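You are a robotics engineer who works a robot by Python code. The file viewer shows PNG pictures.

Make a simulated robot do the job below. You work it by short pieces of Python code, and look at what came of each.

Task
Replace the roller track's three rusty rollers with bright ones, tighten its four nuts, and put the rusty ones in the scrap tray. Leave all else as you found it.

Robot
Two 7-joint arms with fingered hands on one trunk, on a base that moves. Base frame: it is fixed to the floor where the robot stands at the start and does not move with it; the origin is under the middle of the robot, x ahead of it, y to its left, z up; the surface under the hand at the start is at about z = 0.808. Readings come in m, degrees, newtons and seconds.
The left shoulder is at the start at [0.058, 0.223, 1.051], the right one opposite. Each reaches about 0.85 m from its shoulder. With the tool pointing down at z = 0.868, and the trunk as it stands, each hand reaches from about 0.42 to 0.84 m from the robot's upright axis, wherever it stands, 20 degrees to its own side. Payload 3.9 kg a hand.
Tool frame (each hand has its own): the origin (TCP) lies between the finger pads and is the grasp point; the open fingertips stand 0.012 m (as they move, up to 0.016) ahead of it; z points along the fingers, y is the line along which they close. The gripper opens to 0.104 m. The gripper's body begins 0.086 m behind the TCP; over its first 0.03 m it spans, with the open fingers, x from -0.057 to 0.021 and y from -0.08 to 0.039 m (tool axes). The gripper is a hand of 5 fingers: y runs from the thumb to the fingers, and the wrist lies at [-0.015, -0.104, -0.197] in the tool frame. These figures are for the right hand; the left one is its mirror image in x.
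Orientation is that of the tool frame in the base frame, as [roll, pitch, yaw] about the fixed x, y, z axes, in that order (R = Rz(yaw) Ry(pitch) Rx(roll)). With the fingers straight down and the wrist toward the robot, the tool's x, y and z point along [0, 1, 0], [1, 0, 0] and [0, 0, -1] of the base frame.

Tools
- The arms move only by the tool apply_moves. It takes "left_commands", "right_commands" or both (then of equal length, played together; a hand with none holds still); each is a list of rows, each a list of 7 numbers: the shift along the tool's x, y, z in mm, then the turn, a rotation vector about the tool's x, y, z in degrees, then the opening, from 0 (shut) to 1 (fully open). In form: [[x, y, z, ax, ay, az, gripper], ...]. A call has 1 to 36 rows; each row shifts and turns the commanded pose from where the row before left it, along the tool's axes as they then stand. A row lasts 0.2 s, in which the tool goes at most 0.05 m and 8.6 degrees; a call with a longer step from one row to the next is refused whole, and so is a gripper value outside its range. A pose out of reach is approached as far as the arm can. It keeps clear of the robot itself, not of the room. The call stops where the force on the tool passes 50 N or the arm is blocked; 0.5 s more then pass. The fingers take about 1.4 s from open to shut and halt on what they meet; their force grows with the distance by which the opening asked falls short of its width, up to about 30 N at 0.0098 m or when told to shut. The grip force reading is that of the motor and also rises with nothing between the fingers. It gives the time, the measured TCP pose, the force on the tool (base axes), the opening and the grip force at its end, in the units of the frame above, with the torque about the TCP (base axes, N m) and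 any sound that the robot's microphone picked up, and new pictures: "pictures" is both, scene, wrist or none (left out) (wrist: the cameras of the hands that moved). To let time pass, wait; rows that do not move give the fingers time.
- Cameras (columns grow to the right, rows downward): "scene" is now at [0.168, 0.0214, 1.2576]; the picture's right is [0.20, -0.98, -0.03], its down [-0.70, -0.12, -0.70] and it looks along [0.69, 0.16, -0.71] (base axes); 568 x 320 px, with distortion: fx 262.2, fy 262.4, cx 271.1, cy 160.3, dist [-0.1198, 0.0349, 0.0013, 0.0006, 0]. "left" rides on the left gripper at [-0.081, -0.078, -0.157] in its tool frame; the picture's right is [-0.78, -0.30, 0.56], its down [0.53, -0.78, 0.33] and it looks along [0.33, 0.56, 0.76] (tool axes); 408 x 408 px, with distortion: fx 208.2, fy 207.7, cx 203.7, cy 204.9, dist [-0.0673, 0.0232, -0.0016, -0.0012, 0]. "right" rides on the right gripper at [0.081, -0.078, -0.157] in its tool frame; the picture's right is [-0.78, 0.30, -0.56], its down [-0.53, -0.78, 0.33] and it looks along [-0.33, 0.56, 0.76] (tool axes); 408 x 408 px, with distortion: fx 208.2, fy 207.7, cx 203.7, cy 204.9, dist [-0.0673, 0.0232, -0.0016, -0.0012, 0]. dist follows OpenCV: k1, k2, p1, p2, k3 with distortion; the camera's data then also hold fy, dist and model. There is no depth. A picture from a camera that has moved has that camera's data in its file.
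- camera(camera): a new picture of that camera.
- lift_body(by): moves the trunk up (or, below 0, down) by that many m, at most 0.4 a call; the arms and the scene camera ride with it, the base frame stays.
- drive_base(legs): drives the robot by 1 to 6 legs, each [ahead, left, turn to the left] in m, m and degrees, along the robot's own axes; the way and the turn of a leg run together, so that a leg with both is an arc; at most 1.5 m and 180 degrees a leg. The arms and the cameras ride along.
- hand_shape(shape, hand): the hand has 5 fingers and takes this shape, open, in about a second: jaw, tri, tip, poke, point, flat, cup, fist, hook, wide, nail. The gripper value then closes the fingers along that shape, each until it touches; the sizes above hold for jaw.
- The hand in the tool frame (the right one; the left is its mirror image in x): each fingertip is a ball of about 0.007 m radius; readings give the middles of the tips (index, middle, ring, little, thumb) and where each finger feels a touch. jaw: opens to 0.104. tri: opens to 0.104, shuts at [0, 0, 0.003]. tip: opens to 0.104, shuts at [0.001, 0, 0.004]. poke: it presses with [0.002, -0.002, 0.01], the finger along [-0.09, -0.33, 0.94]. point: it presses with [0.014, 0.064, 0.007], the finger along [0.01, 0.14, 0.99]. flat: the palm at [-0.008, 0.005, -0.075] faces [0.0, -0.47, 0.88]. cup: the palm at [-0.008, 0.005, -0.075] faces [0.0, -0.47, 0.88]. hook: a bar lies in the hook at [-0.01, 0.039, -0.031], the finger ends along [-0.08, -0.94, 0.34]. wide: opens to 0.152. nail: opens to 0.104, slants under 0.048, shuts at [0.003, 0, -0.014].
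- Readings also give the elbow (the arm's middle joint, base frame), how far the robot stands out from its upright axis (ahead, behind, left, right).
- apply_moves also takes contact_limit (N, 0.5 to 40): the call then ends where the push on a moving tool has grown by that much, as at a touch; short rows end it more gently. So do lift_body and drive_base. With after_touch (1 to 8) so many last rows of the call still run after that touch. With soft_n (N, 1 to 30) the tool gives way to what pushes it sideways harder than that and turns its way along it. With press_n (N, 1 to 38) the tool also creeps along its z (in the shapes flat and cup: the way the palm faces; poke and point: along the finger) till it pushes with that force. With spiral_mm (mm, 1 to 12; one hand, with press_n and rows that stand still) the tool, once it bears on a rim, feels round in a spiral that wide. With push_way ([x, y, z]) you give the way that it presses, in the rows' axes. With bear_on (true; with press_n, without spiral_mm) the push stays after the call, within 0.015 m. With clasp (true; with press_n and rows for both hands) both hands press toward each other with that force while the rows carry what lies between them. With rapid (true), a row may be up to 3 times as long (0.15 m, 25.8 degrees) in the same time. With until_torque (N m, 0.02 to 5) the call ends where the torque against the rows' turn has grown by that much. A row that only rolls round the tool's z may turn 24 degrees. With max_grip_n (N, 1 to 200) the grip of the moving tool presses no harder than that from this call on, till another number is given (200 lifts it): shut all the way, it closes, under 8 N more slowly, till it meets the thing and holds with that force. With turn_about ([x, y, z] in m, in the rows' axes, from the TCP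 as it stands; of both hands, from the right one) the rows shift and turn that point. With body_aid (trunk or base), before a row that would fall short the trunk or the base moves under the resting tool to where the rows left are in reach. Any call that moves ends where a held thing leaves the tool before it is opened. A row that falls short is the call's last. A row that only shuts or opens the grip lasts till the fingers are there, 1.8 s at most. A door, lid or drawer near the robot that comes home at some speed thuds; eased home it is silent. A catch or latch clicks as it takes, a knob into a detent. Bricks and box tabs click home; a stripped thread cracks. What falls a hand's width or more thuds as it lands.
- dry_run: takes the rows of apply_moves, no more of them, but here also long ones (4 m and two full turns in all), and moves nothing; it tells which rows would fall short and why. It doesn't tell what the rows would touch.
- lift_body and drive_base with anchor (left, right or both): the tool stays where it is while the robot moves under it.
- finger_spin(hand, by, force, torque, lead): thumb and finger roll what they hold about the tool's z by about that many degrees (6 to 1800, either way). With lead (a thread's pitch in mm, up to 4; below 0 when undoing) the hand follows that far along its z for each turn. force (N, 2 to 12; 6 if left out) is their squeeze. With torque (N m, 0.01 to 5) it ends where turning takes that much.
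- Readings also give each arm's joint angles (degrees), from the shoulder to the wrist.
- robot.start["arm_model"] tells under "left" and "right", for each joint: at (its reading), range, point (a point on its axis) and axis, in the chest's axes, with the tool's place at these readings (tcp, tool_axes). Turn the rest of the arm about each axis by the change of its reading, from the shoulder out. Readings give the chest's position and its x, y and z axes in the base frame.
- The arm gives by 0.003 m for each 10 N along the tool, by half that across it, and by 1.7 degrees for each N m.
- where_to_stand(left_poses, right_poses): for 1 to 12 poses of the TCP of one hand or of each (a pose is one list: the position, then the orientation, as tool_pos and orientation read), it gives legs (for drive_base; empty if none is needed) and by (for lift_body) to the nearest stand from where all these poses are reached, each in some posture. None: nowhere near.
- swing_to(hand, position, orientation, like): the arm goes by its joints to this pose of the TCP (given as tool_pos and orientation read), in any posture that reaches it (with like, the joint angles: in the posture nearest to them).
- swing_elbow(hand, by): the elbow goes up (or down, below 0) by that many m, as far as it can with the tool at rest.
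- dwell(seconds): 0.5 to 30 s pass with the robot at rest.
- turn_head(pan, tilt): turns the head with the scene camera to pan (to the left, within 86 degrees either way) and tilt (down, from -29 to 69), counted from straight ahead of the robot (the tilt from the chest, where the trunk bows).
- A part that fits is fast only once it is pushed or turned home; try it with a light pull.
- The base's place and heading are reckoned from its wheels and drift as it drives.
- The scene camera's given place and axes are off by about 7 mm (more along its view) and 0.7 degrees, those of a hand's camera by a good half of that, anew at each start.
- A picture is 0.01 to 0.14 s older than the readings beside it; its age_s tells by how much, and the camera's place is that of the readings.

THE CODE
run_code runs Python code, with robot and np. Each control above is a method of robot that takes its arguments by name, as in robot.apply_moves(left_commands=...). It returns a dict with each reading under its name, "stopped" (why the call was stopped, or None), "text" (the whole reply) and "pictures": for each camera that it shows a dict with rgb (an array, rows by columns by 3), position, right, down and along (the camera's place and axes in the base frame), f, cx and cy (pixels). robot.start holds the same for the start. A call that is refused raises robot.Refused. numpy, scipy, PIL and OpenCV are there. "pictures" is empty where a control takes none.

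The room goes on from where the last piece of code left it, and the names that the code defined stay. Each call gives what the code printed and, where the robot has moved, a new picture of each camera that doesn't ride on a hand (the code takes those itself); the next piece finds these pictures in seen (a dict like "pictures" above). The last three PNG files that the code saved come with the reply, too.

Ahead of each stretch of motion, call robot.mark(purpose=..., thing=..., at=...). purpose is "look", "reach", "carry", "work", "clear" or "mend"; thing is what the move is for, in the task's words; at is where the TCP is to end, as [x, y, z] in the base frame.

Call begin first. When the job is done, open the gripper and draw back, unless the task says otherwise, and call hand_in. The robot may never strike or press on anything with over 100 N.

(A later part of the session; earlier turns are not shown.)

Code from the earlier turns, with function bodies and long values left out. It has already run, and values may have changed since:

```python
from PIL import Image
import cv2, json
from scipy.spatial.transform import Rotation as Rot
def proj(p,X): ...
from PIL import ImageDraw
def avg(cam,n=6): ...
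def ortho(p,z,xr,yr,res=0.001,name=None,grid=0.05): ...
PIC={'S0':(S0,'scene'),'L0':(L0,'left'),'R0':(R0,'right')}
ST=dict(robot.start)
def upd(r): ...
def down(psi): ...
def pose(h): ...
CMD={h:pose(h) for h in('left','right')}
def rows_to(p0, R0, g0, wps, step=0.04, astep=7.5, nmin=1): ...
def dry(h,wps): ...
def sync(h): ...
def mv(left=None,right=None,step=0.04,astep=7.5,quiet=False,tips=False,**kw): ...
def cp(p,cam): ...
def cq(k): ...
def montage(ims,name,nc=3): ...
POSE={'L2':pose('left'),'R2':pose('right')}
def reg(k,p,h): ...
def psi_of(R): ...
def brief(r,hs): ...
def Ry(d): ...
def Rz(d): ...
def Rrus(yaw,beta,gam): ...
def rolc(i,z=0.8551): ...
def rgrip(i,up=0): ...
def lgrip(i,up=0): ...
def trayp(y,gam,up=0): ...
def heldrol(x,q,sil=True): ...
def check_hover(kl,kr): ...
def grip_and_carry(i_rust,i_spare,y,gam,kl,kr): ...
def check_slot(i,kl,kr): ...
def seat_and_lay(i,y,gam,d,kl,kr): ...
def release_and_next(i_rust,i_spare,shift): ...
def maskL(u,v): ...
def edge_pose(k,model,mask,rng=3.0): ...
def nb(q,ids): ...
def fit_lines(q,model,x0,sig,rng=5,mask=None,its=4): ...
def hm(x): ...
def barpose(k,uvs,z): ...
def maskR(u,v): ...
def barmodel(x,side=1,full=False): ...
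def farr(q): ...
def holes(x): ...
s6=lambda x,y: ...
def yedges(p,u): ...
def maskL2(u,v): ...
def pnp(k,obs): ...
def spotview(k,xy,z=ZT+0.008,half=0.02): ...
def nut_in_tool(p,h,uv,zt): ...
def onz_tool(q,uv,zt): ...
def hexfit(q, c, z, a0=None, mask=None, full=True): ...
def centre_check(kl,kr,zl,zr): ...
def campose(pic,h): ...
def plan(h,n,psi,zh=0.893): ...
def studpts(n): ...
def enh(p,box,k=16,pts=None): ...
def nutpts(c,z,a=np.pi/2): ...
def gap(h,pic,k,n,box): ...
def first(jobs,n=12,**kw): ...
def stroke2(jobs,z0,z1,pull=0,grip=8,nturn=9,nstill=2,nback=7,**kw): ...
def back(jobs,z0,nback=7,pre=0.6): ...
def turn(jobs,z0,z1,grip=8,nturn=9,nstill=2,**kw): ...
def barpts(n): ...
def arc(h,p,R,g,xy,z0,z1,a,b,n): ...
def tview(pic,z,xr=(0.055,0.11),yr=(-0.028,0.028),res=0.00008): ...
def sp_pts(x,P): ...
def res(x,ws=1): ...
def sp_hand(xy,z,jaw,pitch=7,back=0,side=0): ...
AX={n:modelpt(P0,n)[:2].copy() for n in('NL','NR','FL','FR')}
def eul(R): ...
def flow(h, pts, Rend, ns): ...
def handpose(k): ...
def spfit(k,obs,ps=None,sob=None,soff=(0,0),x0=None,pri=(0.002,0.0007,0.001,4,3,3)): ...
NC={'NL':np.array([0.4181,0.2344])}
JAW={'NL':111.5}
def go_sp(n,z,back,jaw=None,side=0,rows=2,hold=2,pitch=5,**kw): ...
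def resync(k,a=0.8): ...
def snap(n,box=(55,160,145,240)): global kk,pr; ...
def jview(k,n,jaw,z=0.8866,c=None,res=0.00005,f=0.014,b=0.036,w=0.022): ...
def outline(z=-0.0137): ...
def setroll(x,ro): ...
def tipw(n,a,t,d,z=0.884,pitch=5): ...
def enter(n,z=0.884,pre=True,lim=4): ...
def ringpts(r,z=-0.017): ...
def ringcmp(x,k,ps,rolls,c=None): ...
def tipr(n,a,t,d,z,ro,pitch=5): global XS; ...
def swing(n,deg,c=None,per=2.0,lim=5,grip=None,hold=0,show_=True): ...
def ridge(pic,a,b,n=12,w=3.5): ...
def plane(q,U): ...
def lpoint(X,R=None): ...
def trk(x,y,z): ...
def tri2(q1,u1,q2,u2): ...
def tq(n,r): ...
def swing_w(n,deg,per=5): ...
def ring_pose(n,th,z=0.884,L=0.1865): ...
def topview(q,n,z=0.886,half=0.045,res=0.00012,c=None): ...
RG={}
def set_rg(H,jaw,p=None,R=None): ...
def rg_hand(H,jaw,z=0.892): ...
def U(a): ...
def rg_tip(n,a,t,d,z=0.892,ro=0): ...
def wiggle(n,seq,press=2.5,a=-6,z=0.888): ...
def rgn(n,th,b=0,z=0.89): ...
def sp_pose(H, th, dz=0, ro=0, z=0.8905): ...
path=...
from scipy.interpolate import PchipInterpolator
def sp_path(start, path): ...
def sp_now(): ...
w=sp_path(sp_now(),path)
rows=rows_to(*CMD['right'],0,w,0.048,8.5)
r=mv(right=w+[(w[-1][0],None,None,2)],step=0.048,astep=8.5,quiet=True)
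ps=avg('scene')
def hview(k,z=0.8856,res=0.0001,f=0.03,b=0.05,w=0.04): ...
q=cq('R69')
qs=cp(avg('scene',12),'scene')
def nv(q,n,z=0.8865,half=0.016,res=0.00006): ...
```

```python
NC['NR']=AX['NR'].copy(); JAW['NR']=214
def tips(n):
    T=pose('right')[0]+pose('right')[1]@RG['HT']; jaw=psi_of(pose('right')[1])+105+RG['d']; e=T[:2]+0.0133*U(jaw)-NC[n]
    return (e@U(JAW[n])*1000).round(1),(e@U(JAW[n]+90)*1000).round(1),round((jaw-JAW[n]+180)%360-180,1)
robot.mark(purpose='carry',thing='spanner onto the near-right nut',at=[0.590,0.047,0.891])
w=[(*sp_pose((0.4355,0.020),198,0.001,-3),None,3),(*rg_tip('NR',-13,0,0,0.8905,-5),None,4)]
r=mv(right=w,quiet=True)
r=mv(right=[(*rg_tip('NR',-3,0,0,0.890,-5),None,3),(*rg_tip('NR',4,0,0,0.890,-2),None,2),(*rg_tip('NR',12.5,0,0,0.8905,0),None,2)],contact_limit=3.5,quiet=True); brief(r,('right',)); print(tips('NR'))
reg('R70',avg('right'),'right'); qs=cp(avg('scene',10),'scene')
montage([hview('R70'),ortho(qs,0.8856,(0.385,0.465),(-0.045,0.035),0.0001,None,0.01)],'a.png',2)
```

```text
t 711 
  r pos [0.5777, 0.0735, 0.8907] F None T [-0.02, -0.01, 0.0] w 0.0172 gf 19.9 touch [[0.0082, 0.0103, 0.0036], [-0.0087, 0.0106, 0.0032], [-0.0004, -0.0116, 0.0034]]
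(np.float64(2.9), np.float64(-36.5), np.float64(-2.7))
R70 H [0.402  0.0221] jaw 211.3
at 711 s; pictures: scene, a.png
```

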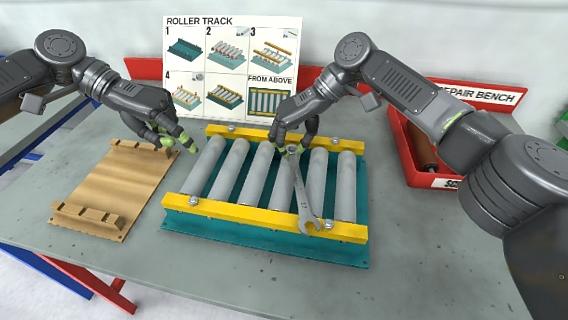

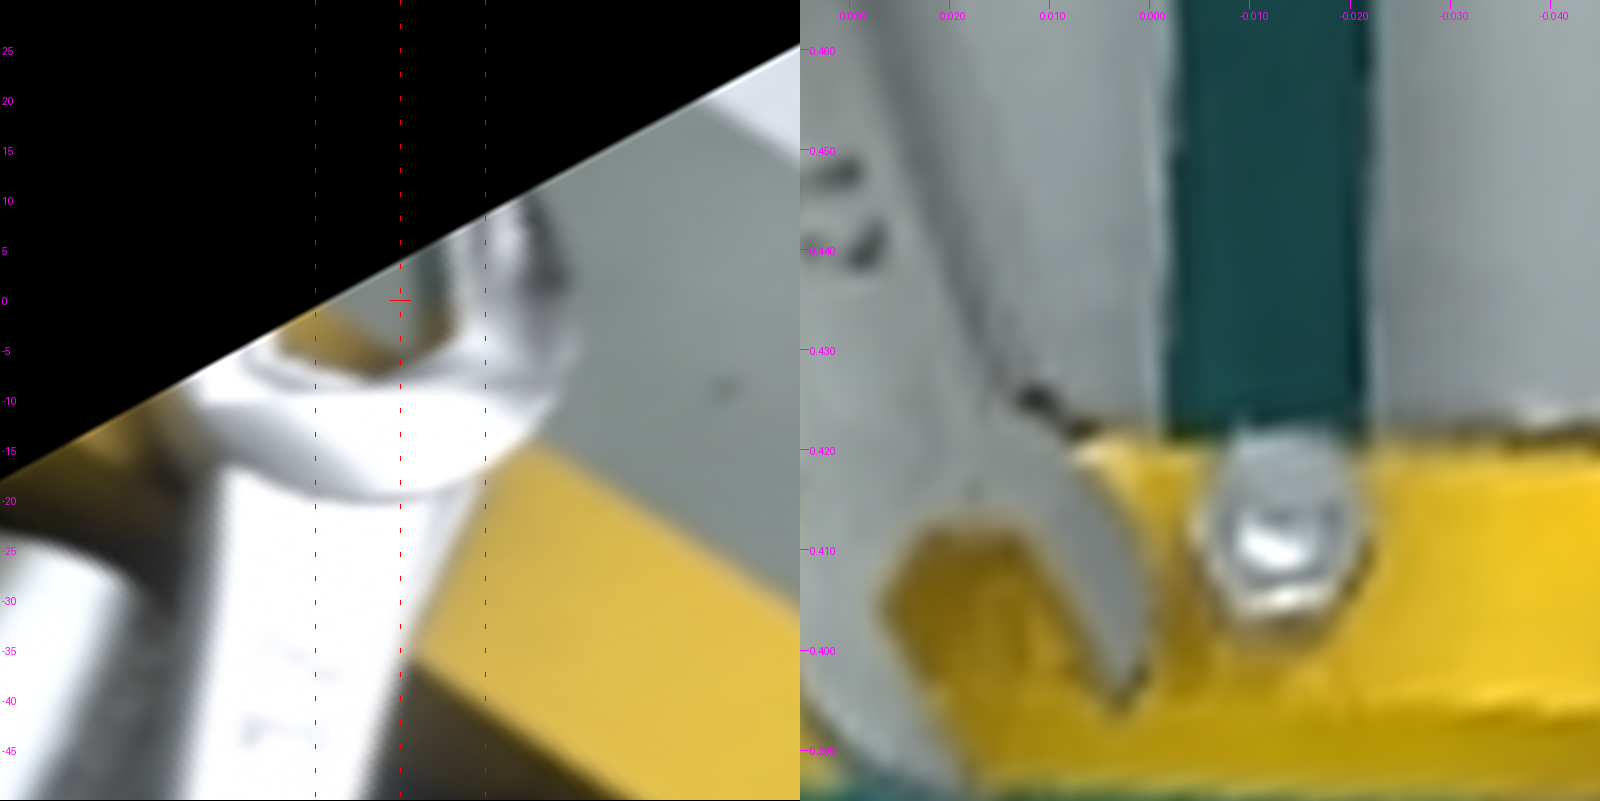

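```python
print(r['text'])
print(CMD['right'][0], eul(CMD['right'][1]), pose('right')[0], eul(pose('right')[1]))
print(robot.start['arm_model']['right'] and [ (j['range']) for j in robot.start['arm_model']['right']['joints']] if 'joints' in robot.start['arm_model']['right'] else robot.start['arm_model']['right'])
sync('right')
w=[(*sp_pose((0.4355,0.030),198,0.001,-3),None,3),(*rg_tip('NR',-13,0,0,0.8905,-5),None,4),(*rg_tip('NR',12.5,0,0,0.8905,0),None,4)]
print(robot.dry_run(right_commands=rows_to(*CMD['right'],0,w))['text'])
```

```text
clock: 711.1
left_tool_pos: [0.4748, 0.2881, 0.96]
left_orientation: [165.0, -0.1, 0.1]
left_contact_force: [0.4, -0.2, 0.5]
left_torque: [-0.01, 0.02, -0.02]
left_grip_width: 0.096
left_grip_force: 0.1
left_shape: point
left_fingertips: [[-0.0136, 0.0625, 0.0002], [0.01, -0.0074, -0.0572], [0.0248, -0.0092, -0.062], [0.0371, -0.0099, -0.0666], [-0.0166, 0.0312, -0.0277]]
left_joint angles: [122.4, 67.1, -107.7, 87.0, 148.0, -77.6, -75.0]
left_elbow: [0.1942, 0.5139, 1.103]
right_tool_pos: [0.5777, 0.0735, 0.8907]
right_orientation: [174.9, 1.0, -158.4]
right_contact_force: [-0.3, 0.0, -0.4]
right_torque: [-0.02, -0.01, 0.0]
right_grip_width: 0.0172
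right_grip_force: 19.9
right_shape: tri
right_fingertips: [[0.0087, 0.0136, 0.0038], [-0.0106, 0.0161, 0.0042], [-0.0246, -0.0044, -0.0657], [-0.0367, -0.0059, -0.0704], [0.001, -0.0174, 0.0034]]
right_touch: [[0.0082, 0.0103, 0.0036], [-0.0087, 0.0106, 0.0032], -, -, [-0.0004, -0.0116, 0.0034]]
right_joint angles: [98.8, 1.7, -79.8, 41.6, 121.8, -82.1, -73.3]
right_elbow: [0.3863, -0.2161, 1.0509]
right joints allow a turn about the tool's z of: [180.0, -10.0]
trunk travel left (down, up): [-0.175, 0.216]
robot x, y, heading: [0.0012, -0.0024, -0.2]
stands out: [0.692, 0.423, 0.585, 0.285]
chest position: [0.019, 0.0019, 1.0567]
chest axes: [[0.9857, -0.0017, -0.1685], [0.0014, 1.0, -0.002], [0.1685, 0.0017, 0.9857]]
head pan, tilt: [11.7, 35.8]
[0.5871 0.0469 0.8905] [179.99999999999997, 1.2722218725854067e-14, -155.60000000000002] [0.5777 0.0735 0.8907] [174.9, 1.0000000000000142, -158.4]
{'at': [118.38, 17.65, -65.01, 106.84, -102.12, 112.8, -97.09], 'range': [[-66.0, 170.0], [-23.0, 147.0], [-147.0, 147.0], [2.0, 144.0], [-164.0, 164.0], [-115.0, 115.0], [-172.0, 172.0]], 'point': [[0.0384, -0.1555, 0.0002], [0.0385, -0.225, 0.0], [0.1208, -0.2548, 0.0446], [0.3137, -0.3073, 0.1587], [0.3102, -0.2196, 0.2042], [0.2682, -0.0317, 0.2764], [0.3082, -0.0316, 0.2387]], 'axis': [[0.0003, -1.0, -0.0018], [0.4765, 0.0017, -0.8792], [0.8379, -0.3038, 0.4535], [-0.5444, -0.4041, 0.7351], [-0.2044, 0.9138, 0.351], [-0.6811, 0.1248, -0.7215], [0.7273, 0.0022, -0.6863]], 'slides': [False, False, False, False, False, False, False], 'tcp': [0.4043, -0.0162, 0.0995], 'tool_axes': [[-0.0006, 1.0, 0.0026], [0.9858, 0.0002, 0.1679], [0.1679, 0.0026, -0.9858]]}
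right hand would fall short: row 3 (row 3: the arm is stretched; short by 0.011 m and 3.0 degrees; another posture of the arm reaches the last pose; with body_aid the robot looks for a place from which the rows are in reach)
right fingertips at the last pose, as now bent (base frame): [[0.573, 0.055, 0.887], [0.589, 0.065, 0.887], [0.611, 0.053, 0.958], [0.623, 0.056, 0.963], [0.594, 0.031, 0.888]]
at 711 s; pictures: scene
```

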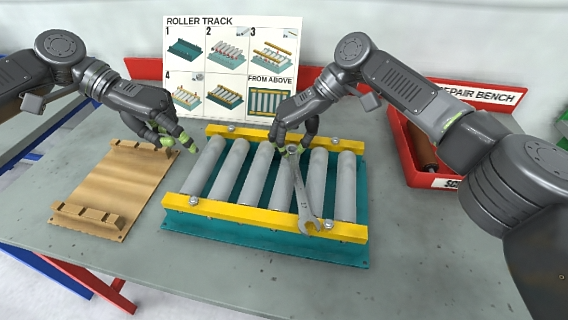

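```python
_mv=mv
def mv(*a,**k):
    r=_mv(*a,**k)
    for ln in r['text'].split('\n'):
        if 'short' in ln or 'reach' in ln: print('!!',ln)
    for h in('left','right'):
        if k.get(h) and np.linalg.norm(CMD[h][0]-pose(h)[0])>0.012: print('!! off',h,CMD[h][0].round(4),pose(h)[0])
    return r
def drw(w,h='right',**k):
    rows=rows_to(*CMD[h],0,w,0.048,8.5); t=robot.dry_run(**{h+'_commands':rows})['text']; print(len(rows),'rows:',t.split('\n')[0][:400])
for ro in (-2,-3,-4,-5):
  for th1 in (186,190,194):
    w=[(*sp_pose((0.427,0.027),th1,0.0,0),None,4),(*sp_pose((0.434,0.012),(th1+199)/2,0.0,ro/2),None,3),(*rg_tip('NR',-12,0,0,0.8905,ro),None,3),(*rg_tip('NR',-3,0,0,0.890,ro),None,3),(*rg_tip('NR',12.5,0,0,0.8905,0),None,4)]
    print(ro,th1,end=' '); drw(w)
```

```text
-2 186 17 rows: right hand would fall short: row 10 (row 10: joint 4 at its end (1 is at the shoulder); short by 0.003 m and 2.0 degrees; another posture of the arm reaches the last pose; with body_aid the robot looks for a place from which the rows are in reach)
-2 190 17 rows: every row is in reach
-2 194 17 rows: every row is in reach
-3 186 17 rows: right hand would fall short: row 10 (row 10: joint 4 at its end (1 is at the shoulder); short by 0.003 m and 2.0 degrees; another posture of the arm reaches the last pose; with body_aid the robot looks for a place from which the rows are in reach)
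-3 190 17 rows: every row is in reach
-3 194 17 rows: every row is in reach
-4 186 17 rows: every row is in reach
-4 190 17 rows: every row is in reach
-4 194 17 rows: right hand would fall short: row 7 (row 7: joint 4 at its end (1 is at the shoulder); short by 0.003 m and 1.0 degrees; another posture of the arm reaches the last pose; with body_aid the robot looks for a place from which the rows are in reach)
-5 186 17 rows: right hand would fall short: row 10 (row 10: the arm is stretched; short by 0.003 m and 2.0 degrees; another posture of the arm reaches the last pose; with body_aid the robot looks for a place from which the rows are in reach)
-5 190 17 rows: every row is in reach
-5 194 17 rows: right hand would fall short: row 7 (row 7: joint 4 at its end (1 is at the shoulder); short by 0.003 m and 1.0 degrees; another posture of the arm reaches the last pose; with body_aid the robot looks for a place from which the rows are in reach)
at 711 s; pictures: scene
```

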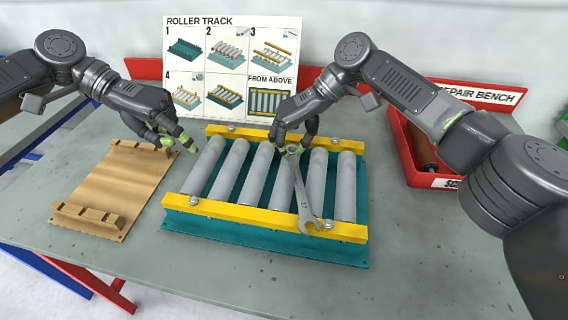

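```python
def P6(p,R): return [float(v) for v in [*p,*eul(R)]]
NC['FR']=np.array([0.6338,-0.019]); JAW['FR']=150
for name,ps_ in {'NR+15':[rg_tip('NR',-28,0,0,0.8905,-5)],'NR+30':[rg_tip('NR',-43,0,0,0.8905,-5)],'FR':[rg_tip('FR',-13,0,0,0.8905,0)],'FR+':[rg_tip('FR',-13,0,0,0.8905,5)]}.items():
    print(name,ps_[0][0].round(3),robot.where_to_stand(right_poses=[P6(*x) for x in ps_])['text'][:300])
    print('   ',dry('right',[(*ps_[0],None)])[:420])
print(robot.start['chest position'],robot.start['chest axes'],robot.start['stands out'],robot.start['trunk travel left (down, up)'])
```

```text
NR+15 [0.621 0.07  0.89 ] legs: [[0.15, 0.075, 0.0]]
by: 0.0
    right hand would fall short: row 1 (row 1: the arm is stretched; short by 0.019 m and 4.0 degrees; the last pose is in reach with the trunk moved by -0.1 m; with body_aid the robot looks for a place from which the rows are in reach)
right fingertips at the last pose, as now bent (base frame): [[0.606, 0.078, 0.886], [0.623, 0.087, 0.886], [0.642, 0.081, 0.958], [0.654, 0.085, 0.963], [0.627, 0.053, 0.89]]
NR+30 [0.633 0.078 0.89 ] legs: [[0.15, 0.075, 0.0]]
by: 0.0
    right hand would fall short: row 1 (row 1: the arm is stretched; short by 0.031 m and 5.0 degrees; no clear posture reaches the last pose from here; it does with the base 0.1 m ahead and 0.0 to the left; it does with the tool turned by [12.0, -27.0, 3.0] degrees about the base axes; with body_aid the robot looks for a place from which the rows are in reach)
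right fingertips at the last pose, as now bent (base frame):
FR [ 0.786 -0.161  0.89 ] legs: [[0.225, 0.075, 0.0]]
by: 0.0
    right hand would fall short: row 1 (row 1: the arm is stretched; short by 0.125 m and 24.0 degrees; no clear posture reaches the last pose from here; it does with the base 0.1 m ahead and 0.0 to the left; it does with the tool turned by [3.0, -30.0, 0.0] degrees about the base axes; with body_aid the robot looks for a place from which the rows are in reach)
right fingertips at the last pose, as now bent (base frame):
FR+ [ 0.786 -0.162  0.89 ] legs: [[0.15, 0.0, 0.0]]
by: 0.0
    right hand would fall short: row 1 (row 1: joint 4 at its end (1 is at the shoulder); short by 0.099 m and 19.0 degrees; the last pose is in reach with the trunk moved by -0.1 m; with body_aid the robot looks for a place from which the rows are in reach)
right fingertips at the last pose, as now bent (base frame): [[0.788, -0.145, 0.89], [0.804, -0.156, 0.89], [0.798, -0.185, 0.958], [0.806, -0.195, 0.963], [0.776, -
[0.0198, 0.002, 1.0559] [[0.9858, -0.0003, -0.168], [0.0, 1.0, -0.0018], [0.168, 0.0018, 0.9858]] [0.513, 0.424, 0.605, 0.371] [-0.175, 0.216]
at 711 s; pictures: scene
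```

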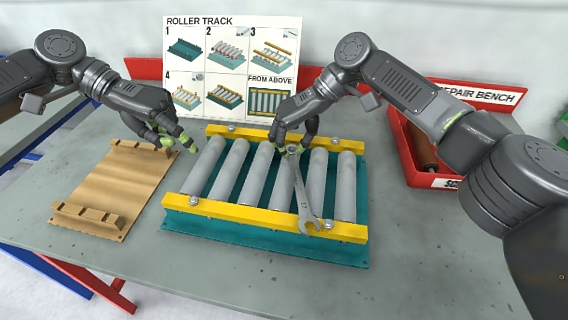

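```python
JAW['NR']=213
w=[(*sp_pose((0.427,0.027),190,0.0,0),None,4),(*sp_pose((0.433,0.012),194,0.0,-1.5),None,3),(*rg_tip('NR',-11.5,0,0,0.8905,-3),None,3)]
drw(w+[(*rg_tip('NR',-3,0,0,0.890,-3),None,3),(*rg_tip('NR',12.5,0,0,0.8905,0),None,4)])
robot.mark(purpose='mend',thing='spanner in front of the near-right nut',at=[float(v) for v in w[-1][0]])
r=mv(right=w+[(w[-1][0],None,None,1)],quiet=True); brief(r,('right',)); print(tips('NR'),eul(pose('right')[1]),r['right_joint angles'])
reg('R71',avg('right'),'right'); qs=cp(avg('scene',10),'scene')
montage([hview('R71'),ortho(qs,0.8856,(0.385,0.465),(-0.045,0.035),0.0001,None,0.01)],'a.png',2)
```

```text
17 rows: every row is in reach
t 714 
  r pos [0.6079, 0.057, 0.8909] F None T [0.0, 0.02, -0.04] w 0.0171 gf 19.8 touch [[0.0082, 0.0098, 0.0037], [-0.0087, 0.0114, 0.0044], [-0.001, -0.0128, 0.0029]]
(np.float64(-11.2), np.float64(0.1), np.float64(0.1)) [-177.0, -0.09999999999999377, -156.5] [104.0, -14.5, -86.9, 7.7, 122.7, -94.3, -88.6]
R71 H [ 0.434  -0.0001] jaw 213.1
at 714 s; pictures: scene, a.png
```

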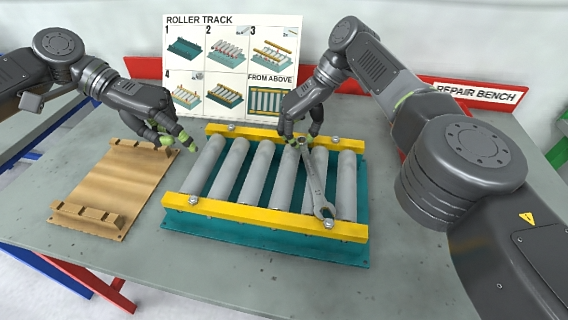

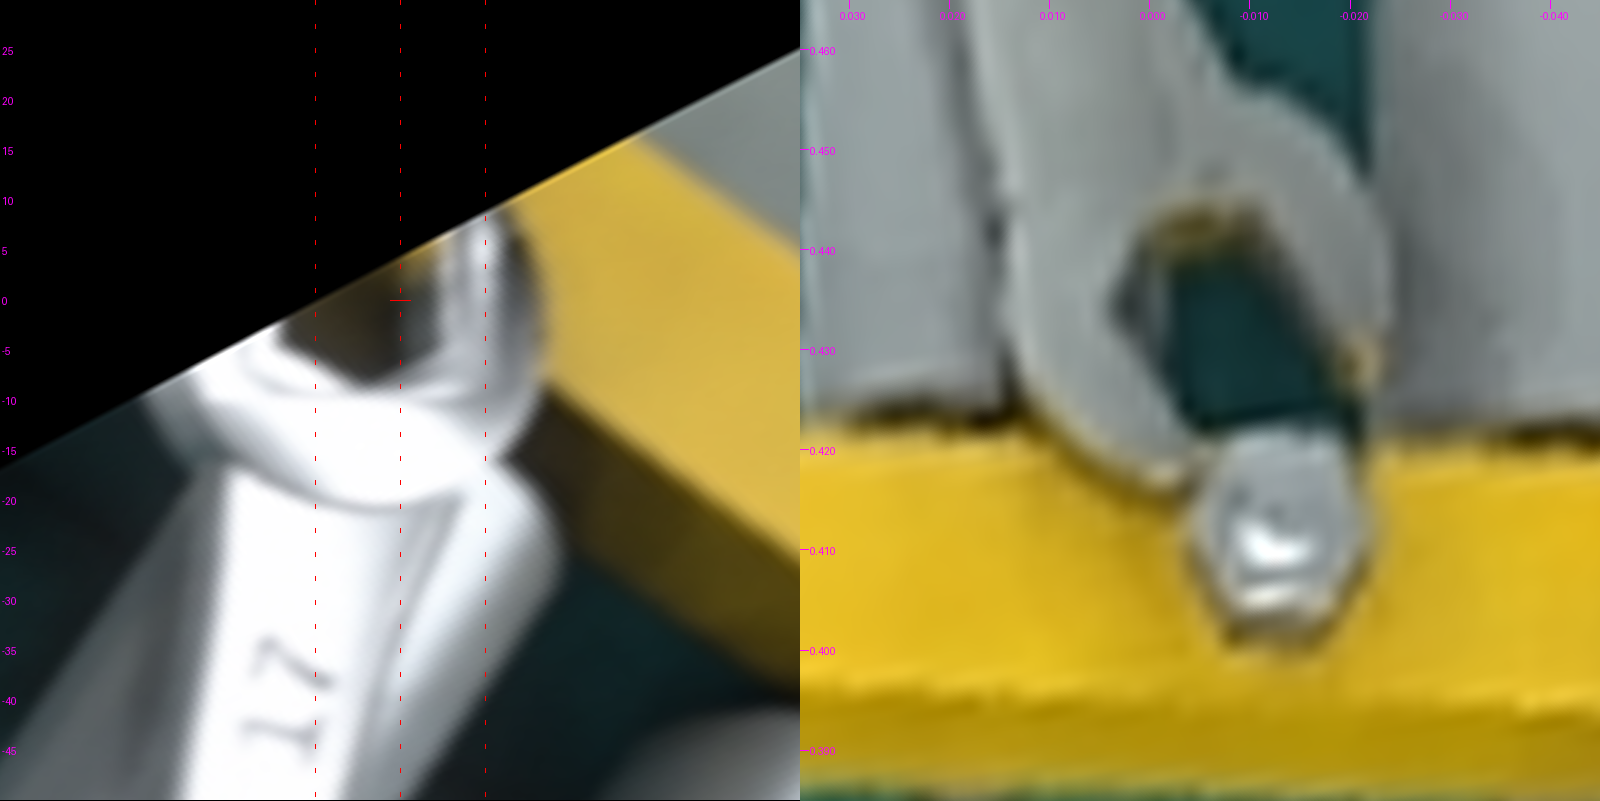

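```python
def adj_rg(dt,da=0,dd=0):
    p,R=pose('right'); jaw=psi_of(R)+105+RG['d']; R0=down(psi_of(R))
    RG['HT']=RG['HT']+R0.T@np.array([*(U(jaw+90)*dt/1000+U(jaw)*da/1000),0]); RG['d']+=np.degrees(dt/186)+dd; print(RG)
adj_rg(4.2,0.5)
robot.mark(purpose='work',thing='spanner onto the near-right nut',at=[float(v) for v in rg_tip('NR',13,0,0,0.8905,0)[0]])
w=[(*rg_tip('NR',-8,-0.3,0,0.8905,-3),None,2),(*rg_tip('NR',0,0,0,0.890,-3),None,3),(*rg_tip('NR',12.5,0,0,0.8905,-1),None,4)]
drw(w)
r=mv(right=w,contact_limit=3.5,quiet=True); brief(r,('right',)); print(tips('NR'),r['right_contact_force'])
reg('R72',avg('right'),'right'); qs=cp(avg('scene',10),'scene')
montage([hview('R72'),ortho(qs,0.8856,(0.385,0.465),(-0.045,0.035),0.0001,None,0.01)],'a.png',2)
```

```text
{'HT': array([0.182 , 0.0127, 0.    ]), 'd': np.float64(-4.106224333575566)}
9 rows: every row is in reach
t 715 stopped in row 5 (right hand): the force on the tool changed by as much as was asked; the commanded pose now lies on the row's line, as far along as the tool got
  r pos [0.6027, 0.0539, 0.8925] F None T [-0.02, -0.01, -0.05] w 0.0171 gf 19.3 touch [[0.0086, 0.0092, 0.0042], [-0.0091, 0.0116, 0.0042], [-0.001, -0.0125, 0.0029]]
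(np.float64(-5.8), np.float64(-0.6), np.float64(-0.1)) [0.1, 0.0, -1.9]
R72 H [ 0.4292 -0.0025] jaw 212.9
at 715 s; pictures: scene, a.png
```

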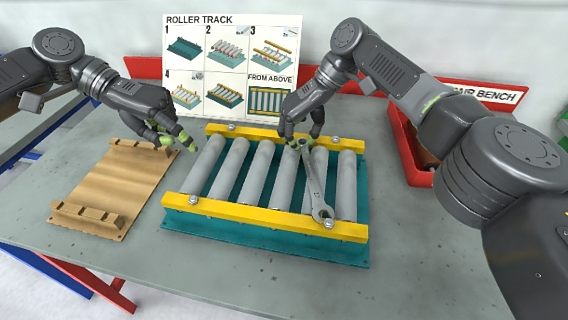

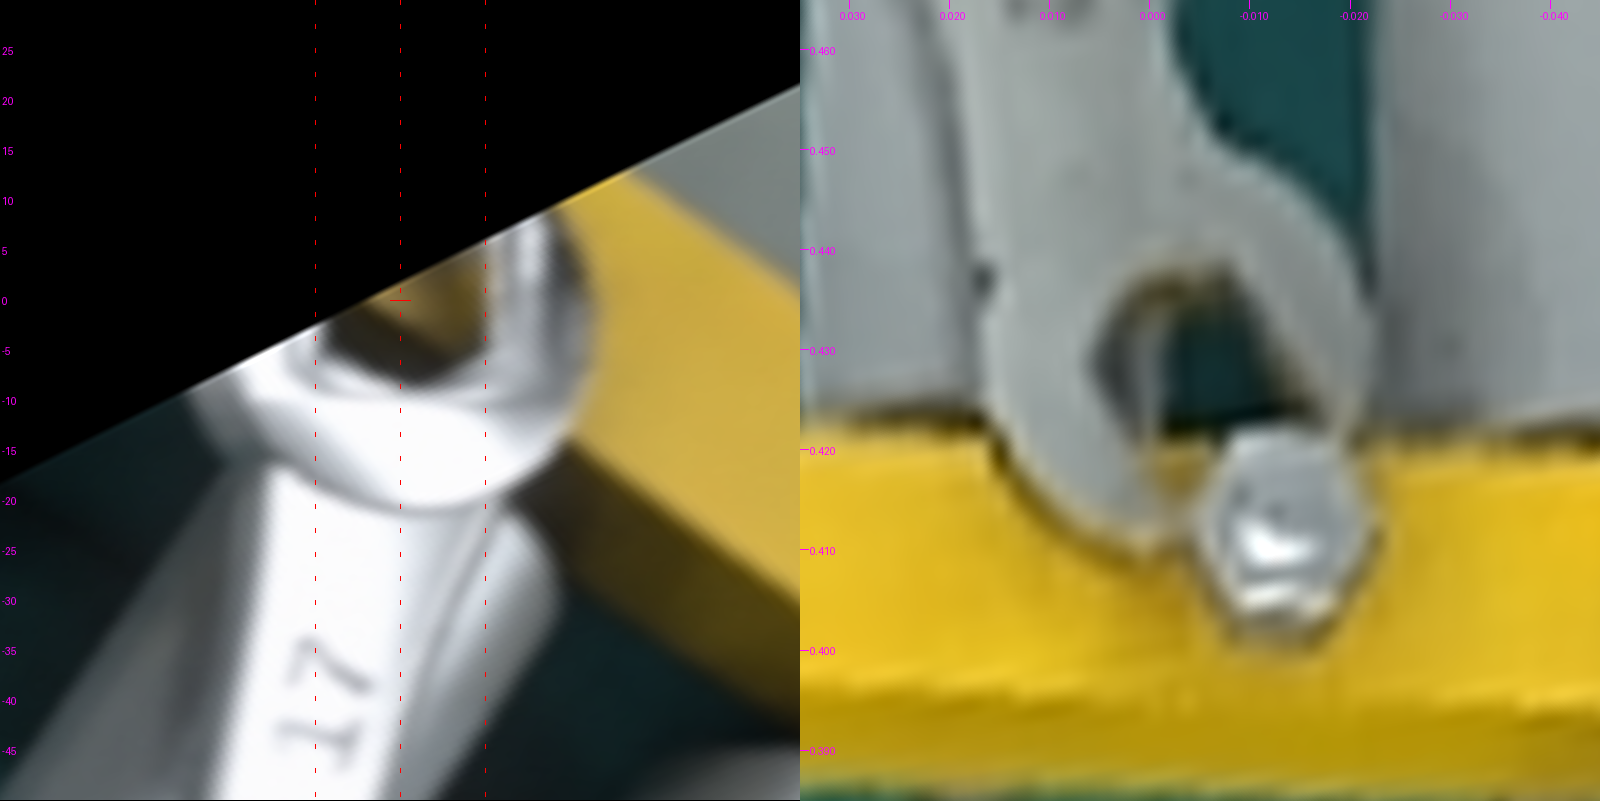

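```python
r=wiggle('NR',((2,0,-3,2),(3,2,-2,2),(1,-2,-2,2),(1,0,-1,2)),press=3,a=-5.8,z=0.8905); print(tips('NR'))
reg('R73',avg('right'),'right'); qs=cp(avg('scene',10),'scene')
montage([hview('R73'),ortho(qs,0.8856,(0.385,0.465),(-0.045,0.035),0.0001,None,0.01)],'a.png',2)
```

```text
t 717 
  r pos [0.6012, 0.0493, 0.8885] F [0.39, 0.49, -0.63] T [0.02, 0.0, -0.05] w 0.0171 gf 20.3 touch [[0.008, 0.0098, 0.0041], [-0.0085, 0.0106, 0.0045], [-0.001, -0.013, 0.0032]]
tips a,t -1.9 3.0
(np.float64(-1.9), np.float64(3.1), np.float64(0.1))
R73 H [ 0.4279 -0.0077] jaw 213.1
at 717 s; pictures: scene, a.png
```

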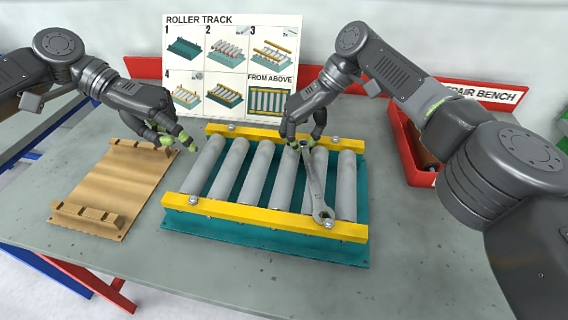

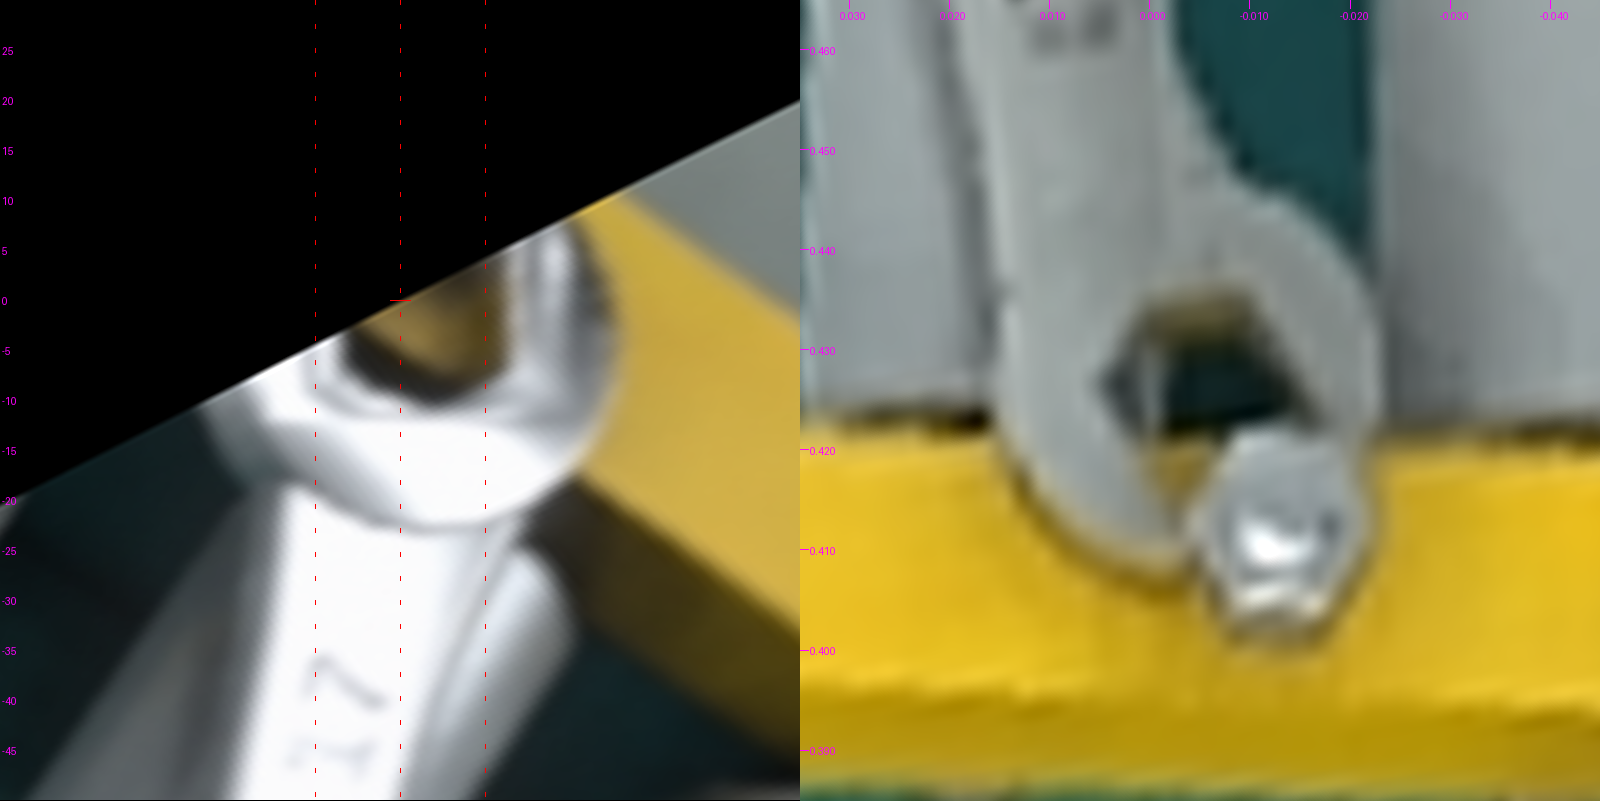

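```python
w=[(*rg_tip('NR',14,1.5,0,0.8895,-0.5),None,5)]
r=mv(right=w,contact_limit=4,quiet=True); brief(r,('right',)); print(tips('NR'),r['right_contact_force'])
reg('R74',avg('right'),'right'); qs=cp(avg('scene',10),'scene')
montage([hview('R74'),ortho(qs,0.8856,(0.385,0.465),(-0.045,0.035),0.0001,None,0.01)],'a.png',2)
```

```text
t 719 
  r pos [0.588, 0.0428, 0.8901] F None T [0.01, 0.0, -0.03] w 0.0167 gf 20.7 touch [[0.0075, 0.0099, 0.0045], [-0.0088, 0.0118, 0.0038], [-0.0011, -0.0114, 0.0031]]
(np.float64(12.6), np.float64(1.0), np.float64(-0.0)) [2.4, 1.6, -1.0]
R74 H [ 0.4146 -0.0139] jaw 213.0
at 719 s; pictures: scene, a.png
```

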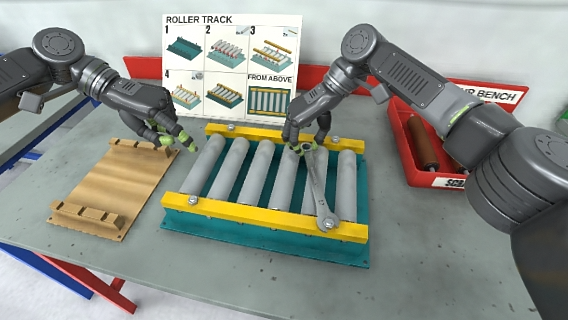

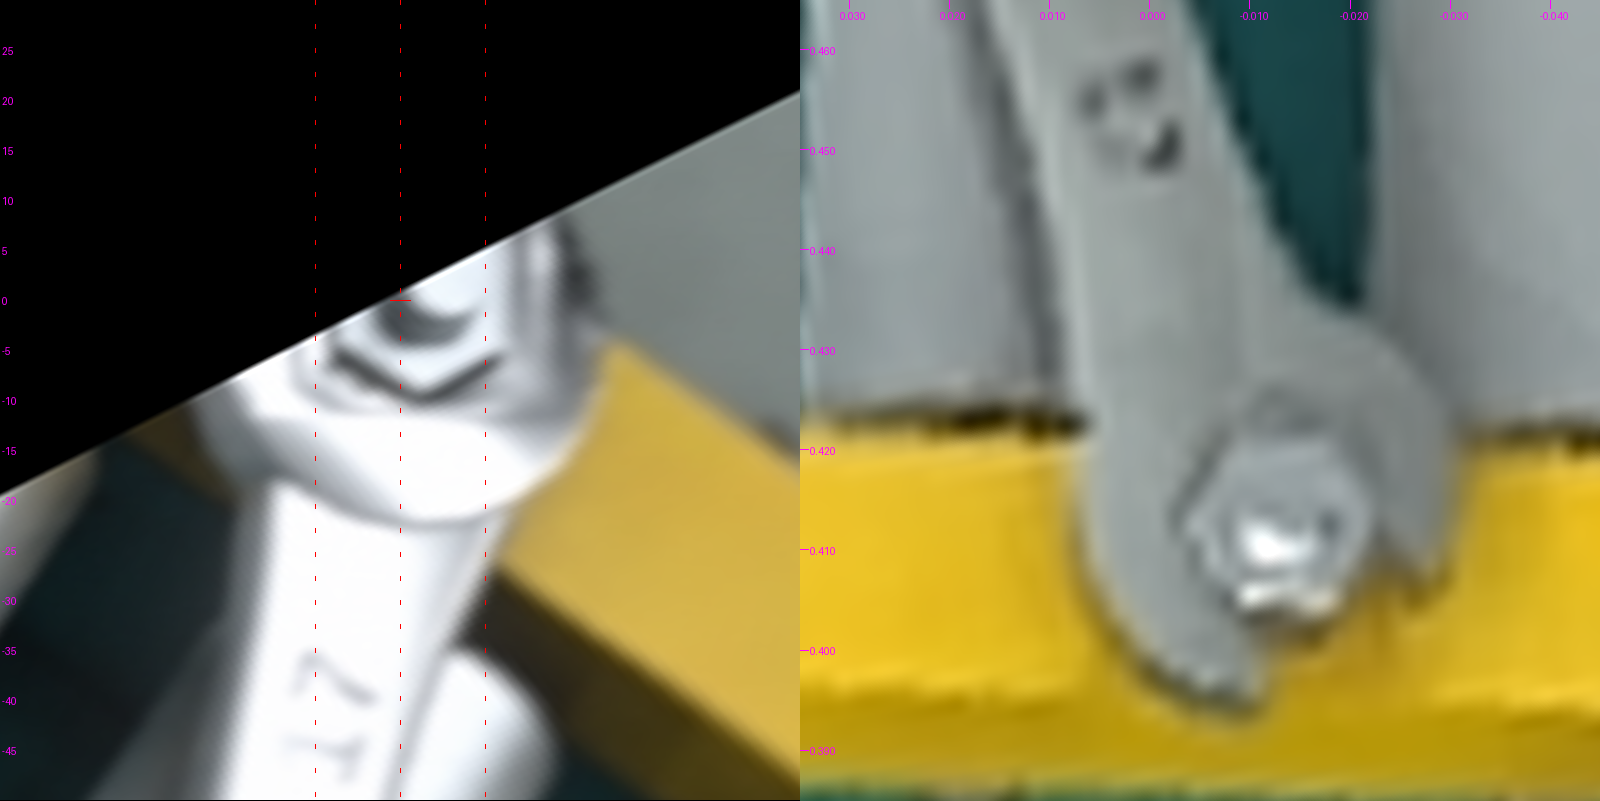

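```python
p,R=CMD['right']; th0=np.degrees(np.arctan2(*(NC['NR']-p[:2])[::-1]))%360; print(th0)
def arc(n,deg,per=3.0,dr=0,z=None):
    p,R=CMD['right']; c=np.array([*NC[n],0]); k=int(np.ceil(abs(deg)/per)); w=[]
    for i in range(1,k+1):
        f=min(1,i/3); d=p-c; rr=np.linalg.norm(d[:2]); d=np.array([*(d[:2]*(rr+dr*f)/rr),d[2] if z is None else d[2]+(z-d[2])*f])
        Q=Rot.from_euler('z',-deg*i/k,degrees=True).as_matrix(); w.append((c+Q@d,Q@R,None,1))
    return w
w=arc('NR',108,per=3.2,dr=0.0007,z=0.891); drw(w)
w=arc('NR',80,per=3.2,dr=0.0007,z=0.891)
robot.mark(purpose='work',thing='tighten the near-right nut',at=[0.417,-0.197,0.891])
r=mv(right=w+[(w[-1][0],None,None,3)],quiet=True,max_grip_n=20); brief(r,('right',)); print(tq('NR',r))
reg('R75',avg('right'),'right'); qs=cp(avg('scene',10),'scene')
montage([hview('R75'),ortho(qs,0.8856,(0.385,0.465),(-0.055,0.025),0.0001,None,0.01)],'a.png',2)
```

```text
197.5996338559612
34 rows: every row is in reach
t 724 
  r pos [0.4999, -0.1756, 0.891] F [8.15, 1.09, -0.94] T [0.06, -0.06, -0.03] w 0.0172 gf 20.1 touch [[0.0082, 0.0116, 0.0039], [-0.0079, 0.0136, 0.0036], [-0.0002, -0.0098, 0.0019]]
(1.3861157474300163, 118.05163430222117, array([ 8.15,  1.09, -0.94]))
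R75 H [ 0.4131 -0.0151] jaw 133.3
at 724 s; pictures: scene, a.png
```

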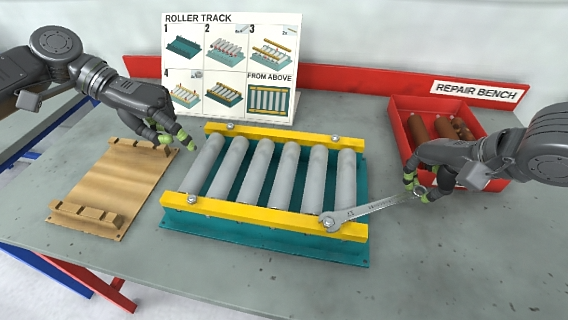

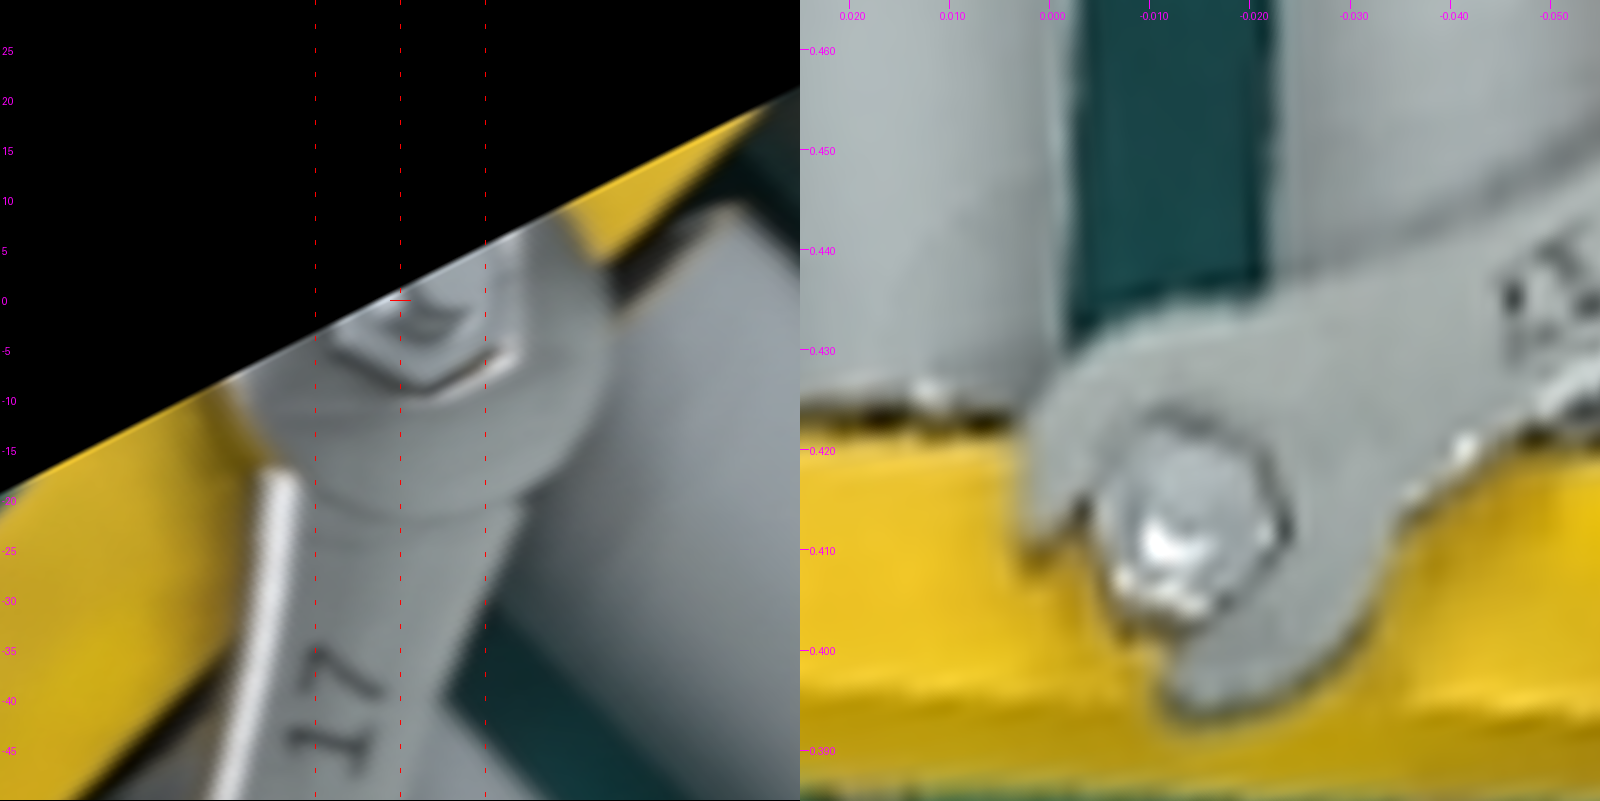

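```python
for d in (30,35,40,45): print(d,end=' '); drw(arc('NR',d,per=2.5))
w=arc('NR',30,per=2.5)
robot.mark(purpose='work',thing='tighten the near-right nut',at=[float(v) for v in w[-1][0]])
r=mv(right=w+[(w[-1][0],None,None,3)],quiet=True); brief(r,('right',)); print(tq('NR',r),r['right_joint angles'])
for d in (5,10,15): print(d,end=' '); drw(arc('NR',d,per=2.5))
```

```text
30 12 rows: every row is in reach
35 14 rows: right hand would fall short: row 14 (row 14: joint 4 at its end (1 is at the shoulder); short by 0.004 m and 1.0 degrees; the last pose is in reach with the trunk moved by 0.05 m; with body_aid the robot looks for a place from which the rows are in reach)
40 16 rows: right hand would fall short: row 14, 15, 16 (row 14: joint 4 at its end (1 is at the shoulder); short by 0.004 m and 1.0 degrees; the last pose is in reach with the trunk moved by 0.1 m; with body_aid the robot looks for a place from which the rows are in reach)
45 18 rows: right hand would fall short: row 14, 15, 16, 17, 18 (row 14: joint 4 at its end (1 is at the shoulder); short by 0.004 m and 1.0 degrees; the last pose is in reach with the trunk moved by 0.1 m; with body_aid the robot looks for a place from which the rows are in reach)
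t 727 
  r pos [0.4097, -0.1967, 0.8905] F [10.75, 0.15, -0.78] T [0.02, -0.12, 0.06] w 0.0163 gf 20.2 touch [[0.0092, 0.0131, 0.0036], [-0.0091, 0.0137, 0.0037], [-0.0002, -0.0103, 0.0018]]
(2.0298799979725928, 88.82153718711318, array([10.75,  0.15, -0.78])) [115.3, 63.8, -96.4, 141.7, 63.5, -80.2, 78.4]
5 2 rows: right hand would fall short: row 2 (row 2: joint 4 at its end (1 is at the shoulder); short by 0.004 m and 1.0 degrees; the last pose is in reach with the trunk moved by 0.05 m; with body_aid the robot looks for a place from which the rows are in reach)
10 4 rows: right hand would fall short: row 2, 3, 4 (row 2: joint 4 at its end (1 is at the shoulder); short by 0.004 m and 1.0 degrees; the last pose is in reach with the trunk moved by 0.1 m; with body_aid the robot looks for a place from which the rows are in reach)
15 6 rows: right hand would fall short: row 2, 3, 4, 5, 6 (row 2: joint 4 at its end (1 is at the shoulder); short by 0.004 m and 1.0 degrees; the last pose is in reach with the trunk moved by 0.1 m; with body_aid the robot looks for a place from which the rows are in reach)
at 727 s; pictures: scene
```

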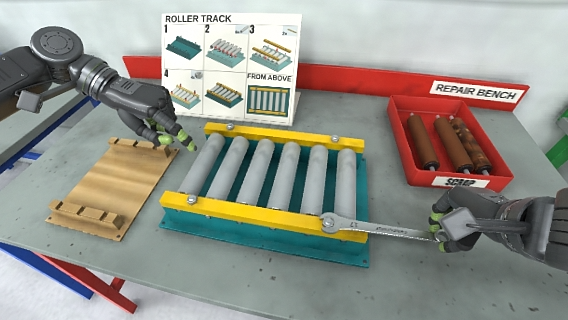

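```python
w=arc('NR',12,per=2.4)
robot.mark(purpose='work',thing='tighten the near-right nut',at=[float(v) for v in w[-1][0]])
r=mv(right=w+[(w[-1][0],None,None,3)],quiet=True,body_aid='trunk'); brief(r,('right',)); print(tq('NR',r),r['right_joint angles'])
print(r['text'])
sync('left')
```

```text
t 732 
  r pos [0.3735, -0.1916, 0.8906] F [13.92, -1.93, -1.16] T [-0.05, -0.16, 0.11] w 0.0175 gf 19.6 touch [[0.0095, 0.0139, 0.005], [-0.0085, 0.015, 0.0041], [0.0002, -0.0094, 0.0023]]
(2.6676491731691585, 77.35750469292901, array([13.92, -1.93, -1.16])) [92.9, 56.2, -107.3, 140.9, 39.1, -84.5, 101.4]
clock: 731.7
left_tool_pos: [0.4758, 0.2877, 1.0594]
left_orientation: [164.8, 0.2, 0.0]
left_contact_force: [-0.5, -0.4, 0.2]
left_mean force: [0.39, -0.13, -0.19]
left_torque: [0.01, 0.0, -0.03]
left_grip_width: 0.096
left_grip_force: 0.0
left_shape: point
left_fingertips: [[-0.0136, 0.0625, 0.0002], [0.01, -0.0074, -0.0572], [0.0248, -0.0092, -0.062], [0.0371, -0.0099, -0.0666], [-0.0166, 0.0312, -0.0277]]
left_joint angles: [71.9, 55.6, -42.7, 78.4, 121.2, -95.7, -61.8]
left_elbow: [0.2154, 0.4825, 1.0989]
right_tool_pos: [0.3735, -0.1916, 0.8906]
right_orientation: [179.9, -0.5, 80.1]
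right_contact_force: [13.9, -1.1, -0.6]
right_mean force: [13.92, -1.93, -1.16]
right_torque: [-0.05, -0.16, 0.11]
right_grip_width: 0.0175
right_grip_force: 19.6
right_shape: tri
right_fingertips: [[0.0085, 0.0177, 0.0053], [-0.0087, 0.0197, 0.0037], [-0.0246, -0.0044, -0.0657], [-0.0367, -0.0059, -0.0704], [0.0001, -0.0134, 0.0024]]
right_touch: [[0.0095, 0.0139, 0.005], [-0.0085, 0.015, 0.0041], -, -, [0.0002, -0.0094, 0.0023]]
right_joint angles: [92.9, 56.2, -107.3, 140.9, 39.1, -84.5, 101.4]
right_elbow: [0.2197, -0.4837, 1.1508]
right joints allow a turn about the tool's z of: [70.0, -260.0]
moved under the tool (ahead, left, up): [0.0, 0.0, 0.1]
trunk travel left (down, up): [-0.274, 0.118]
robot x, y, heading: [0.0012, -0.0024, -0.2]
stands out: [0.539, 0.381, 0.56, 0.554]
chest position: [-0.0106, -0.0001, 1.158]
chest axes: [[0.9985, -0.0014, -0.0552], [0.0014, 1.0, -0.0002], [0.0552, 0.0001, 0.9985]]
head pan, tilt: [11.7, 35.8]
at 732 s; pictures: scene
```

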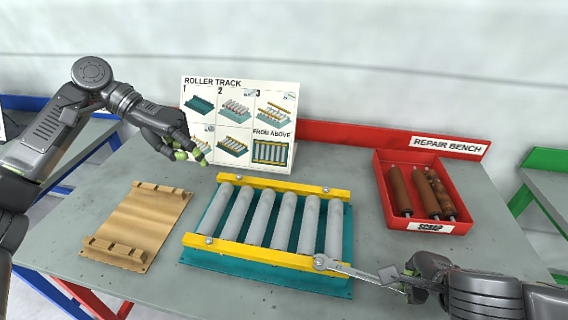

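```python
r=upd(robot.dwell(seconds=1.0)); brief(r,('right',)); print(tq('NR',r))
reg('R76',avg('right'),'right'); qs=cp(avg('scene',10),'scene')
montage([hview('R76'),ortho(qs,0.8856,(0.375,0.455),(-0.055,0.025),0.0001,None,0.01)],'a.png',2)
q=cq('R76'); montage([nv(q,'FR'),nv(qs,'FR'),nv(qs,'NL'),nv(qs,'FL')],'b.png',3)
```

```text
t 733 
  r pos [0.3734, -0.1914, 0.8908] F [13.97, -1.69, -1.0] T [-0.02, -0.12, 0.09] w 0.0175 gf 19.7 touch [[0.009, 0.0126, 0.0042], [-0.0087, 0.015, 0.0041], [0.0001, -0.0089, 0.0017]]
(2.644341092332458, 77.31311657433689, array([13.97, -1.69, -1.  ]))
R76 H [ 0.4172 -0.0143] jaw 91.0
at 733 s; pictures: scene, a.png, b.png
```

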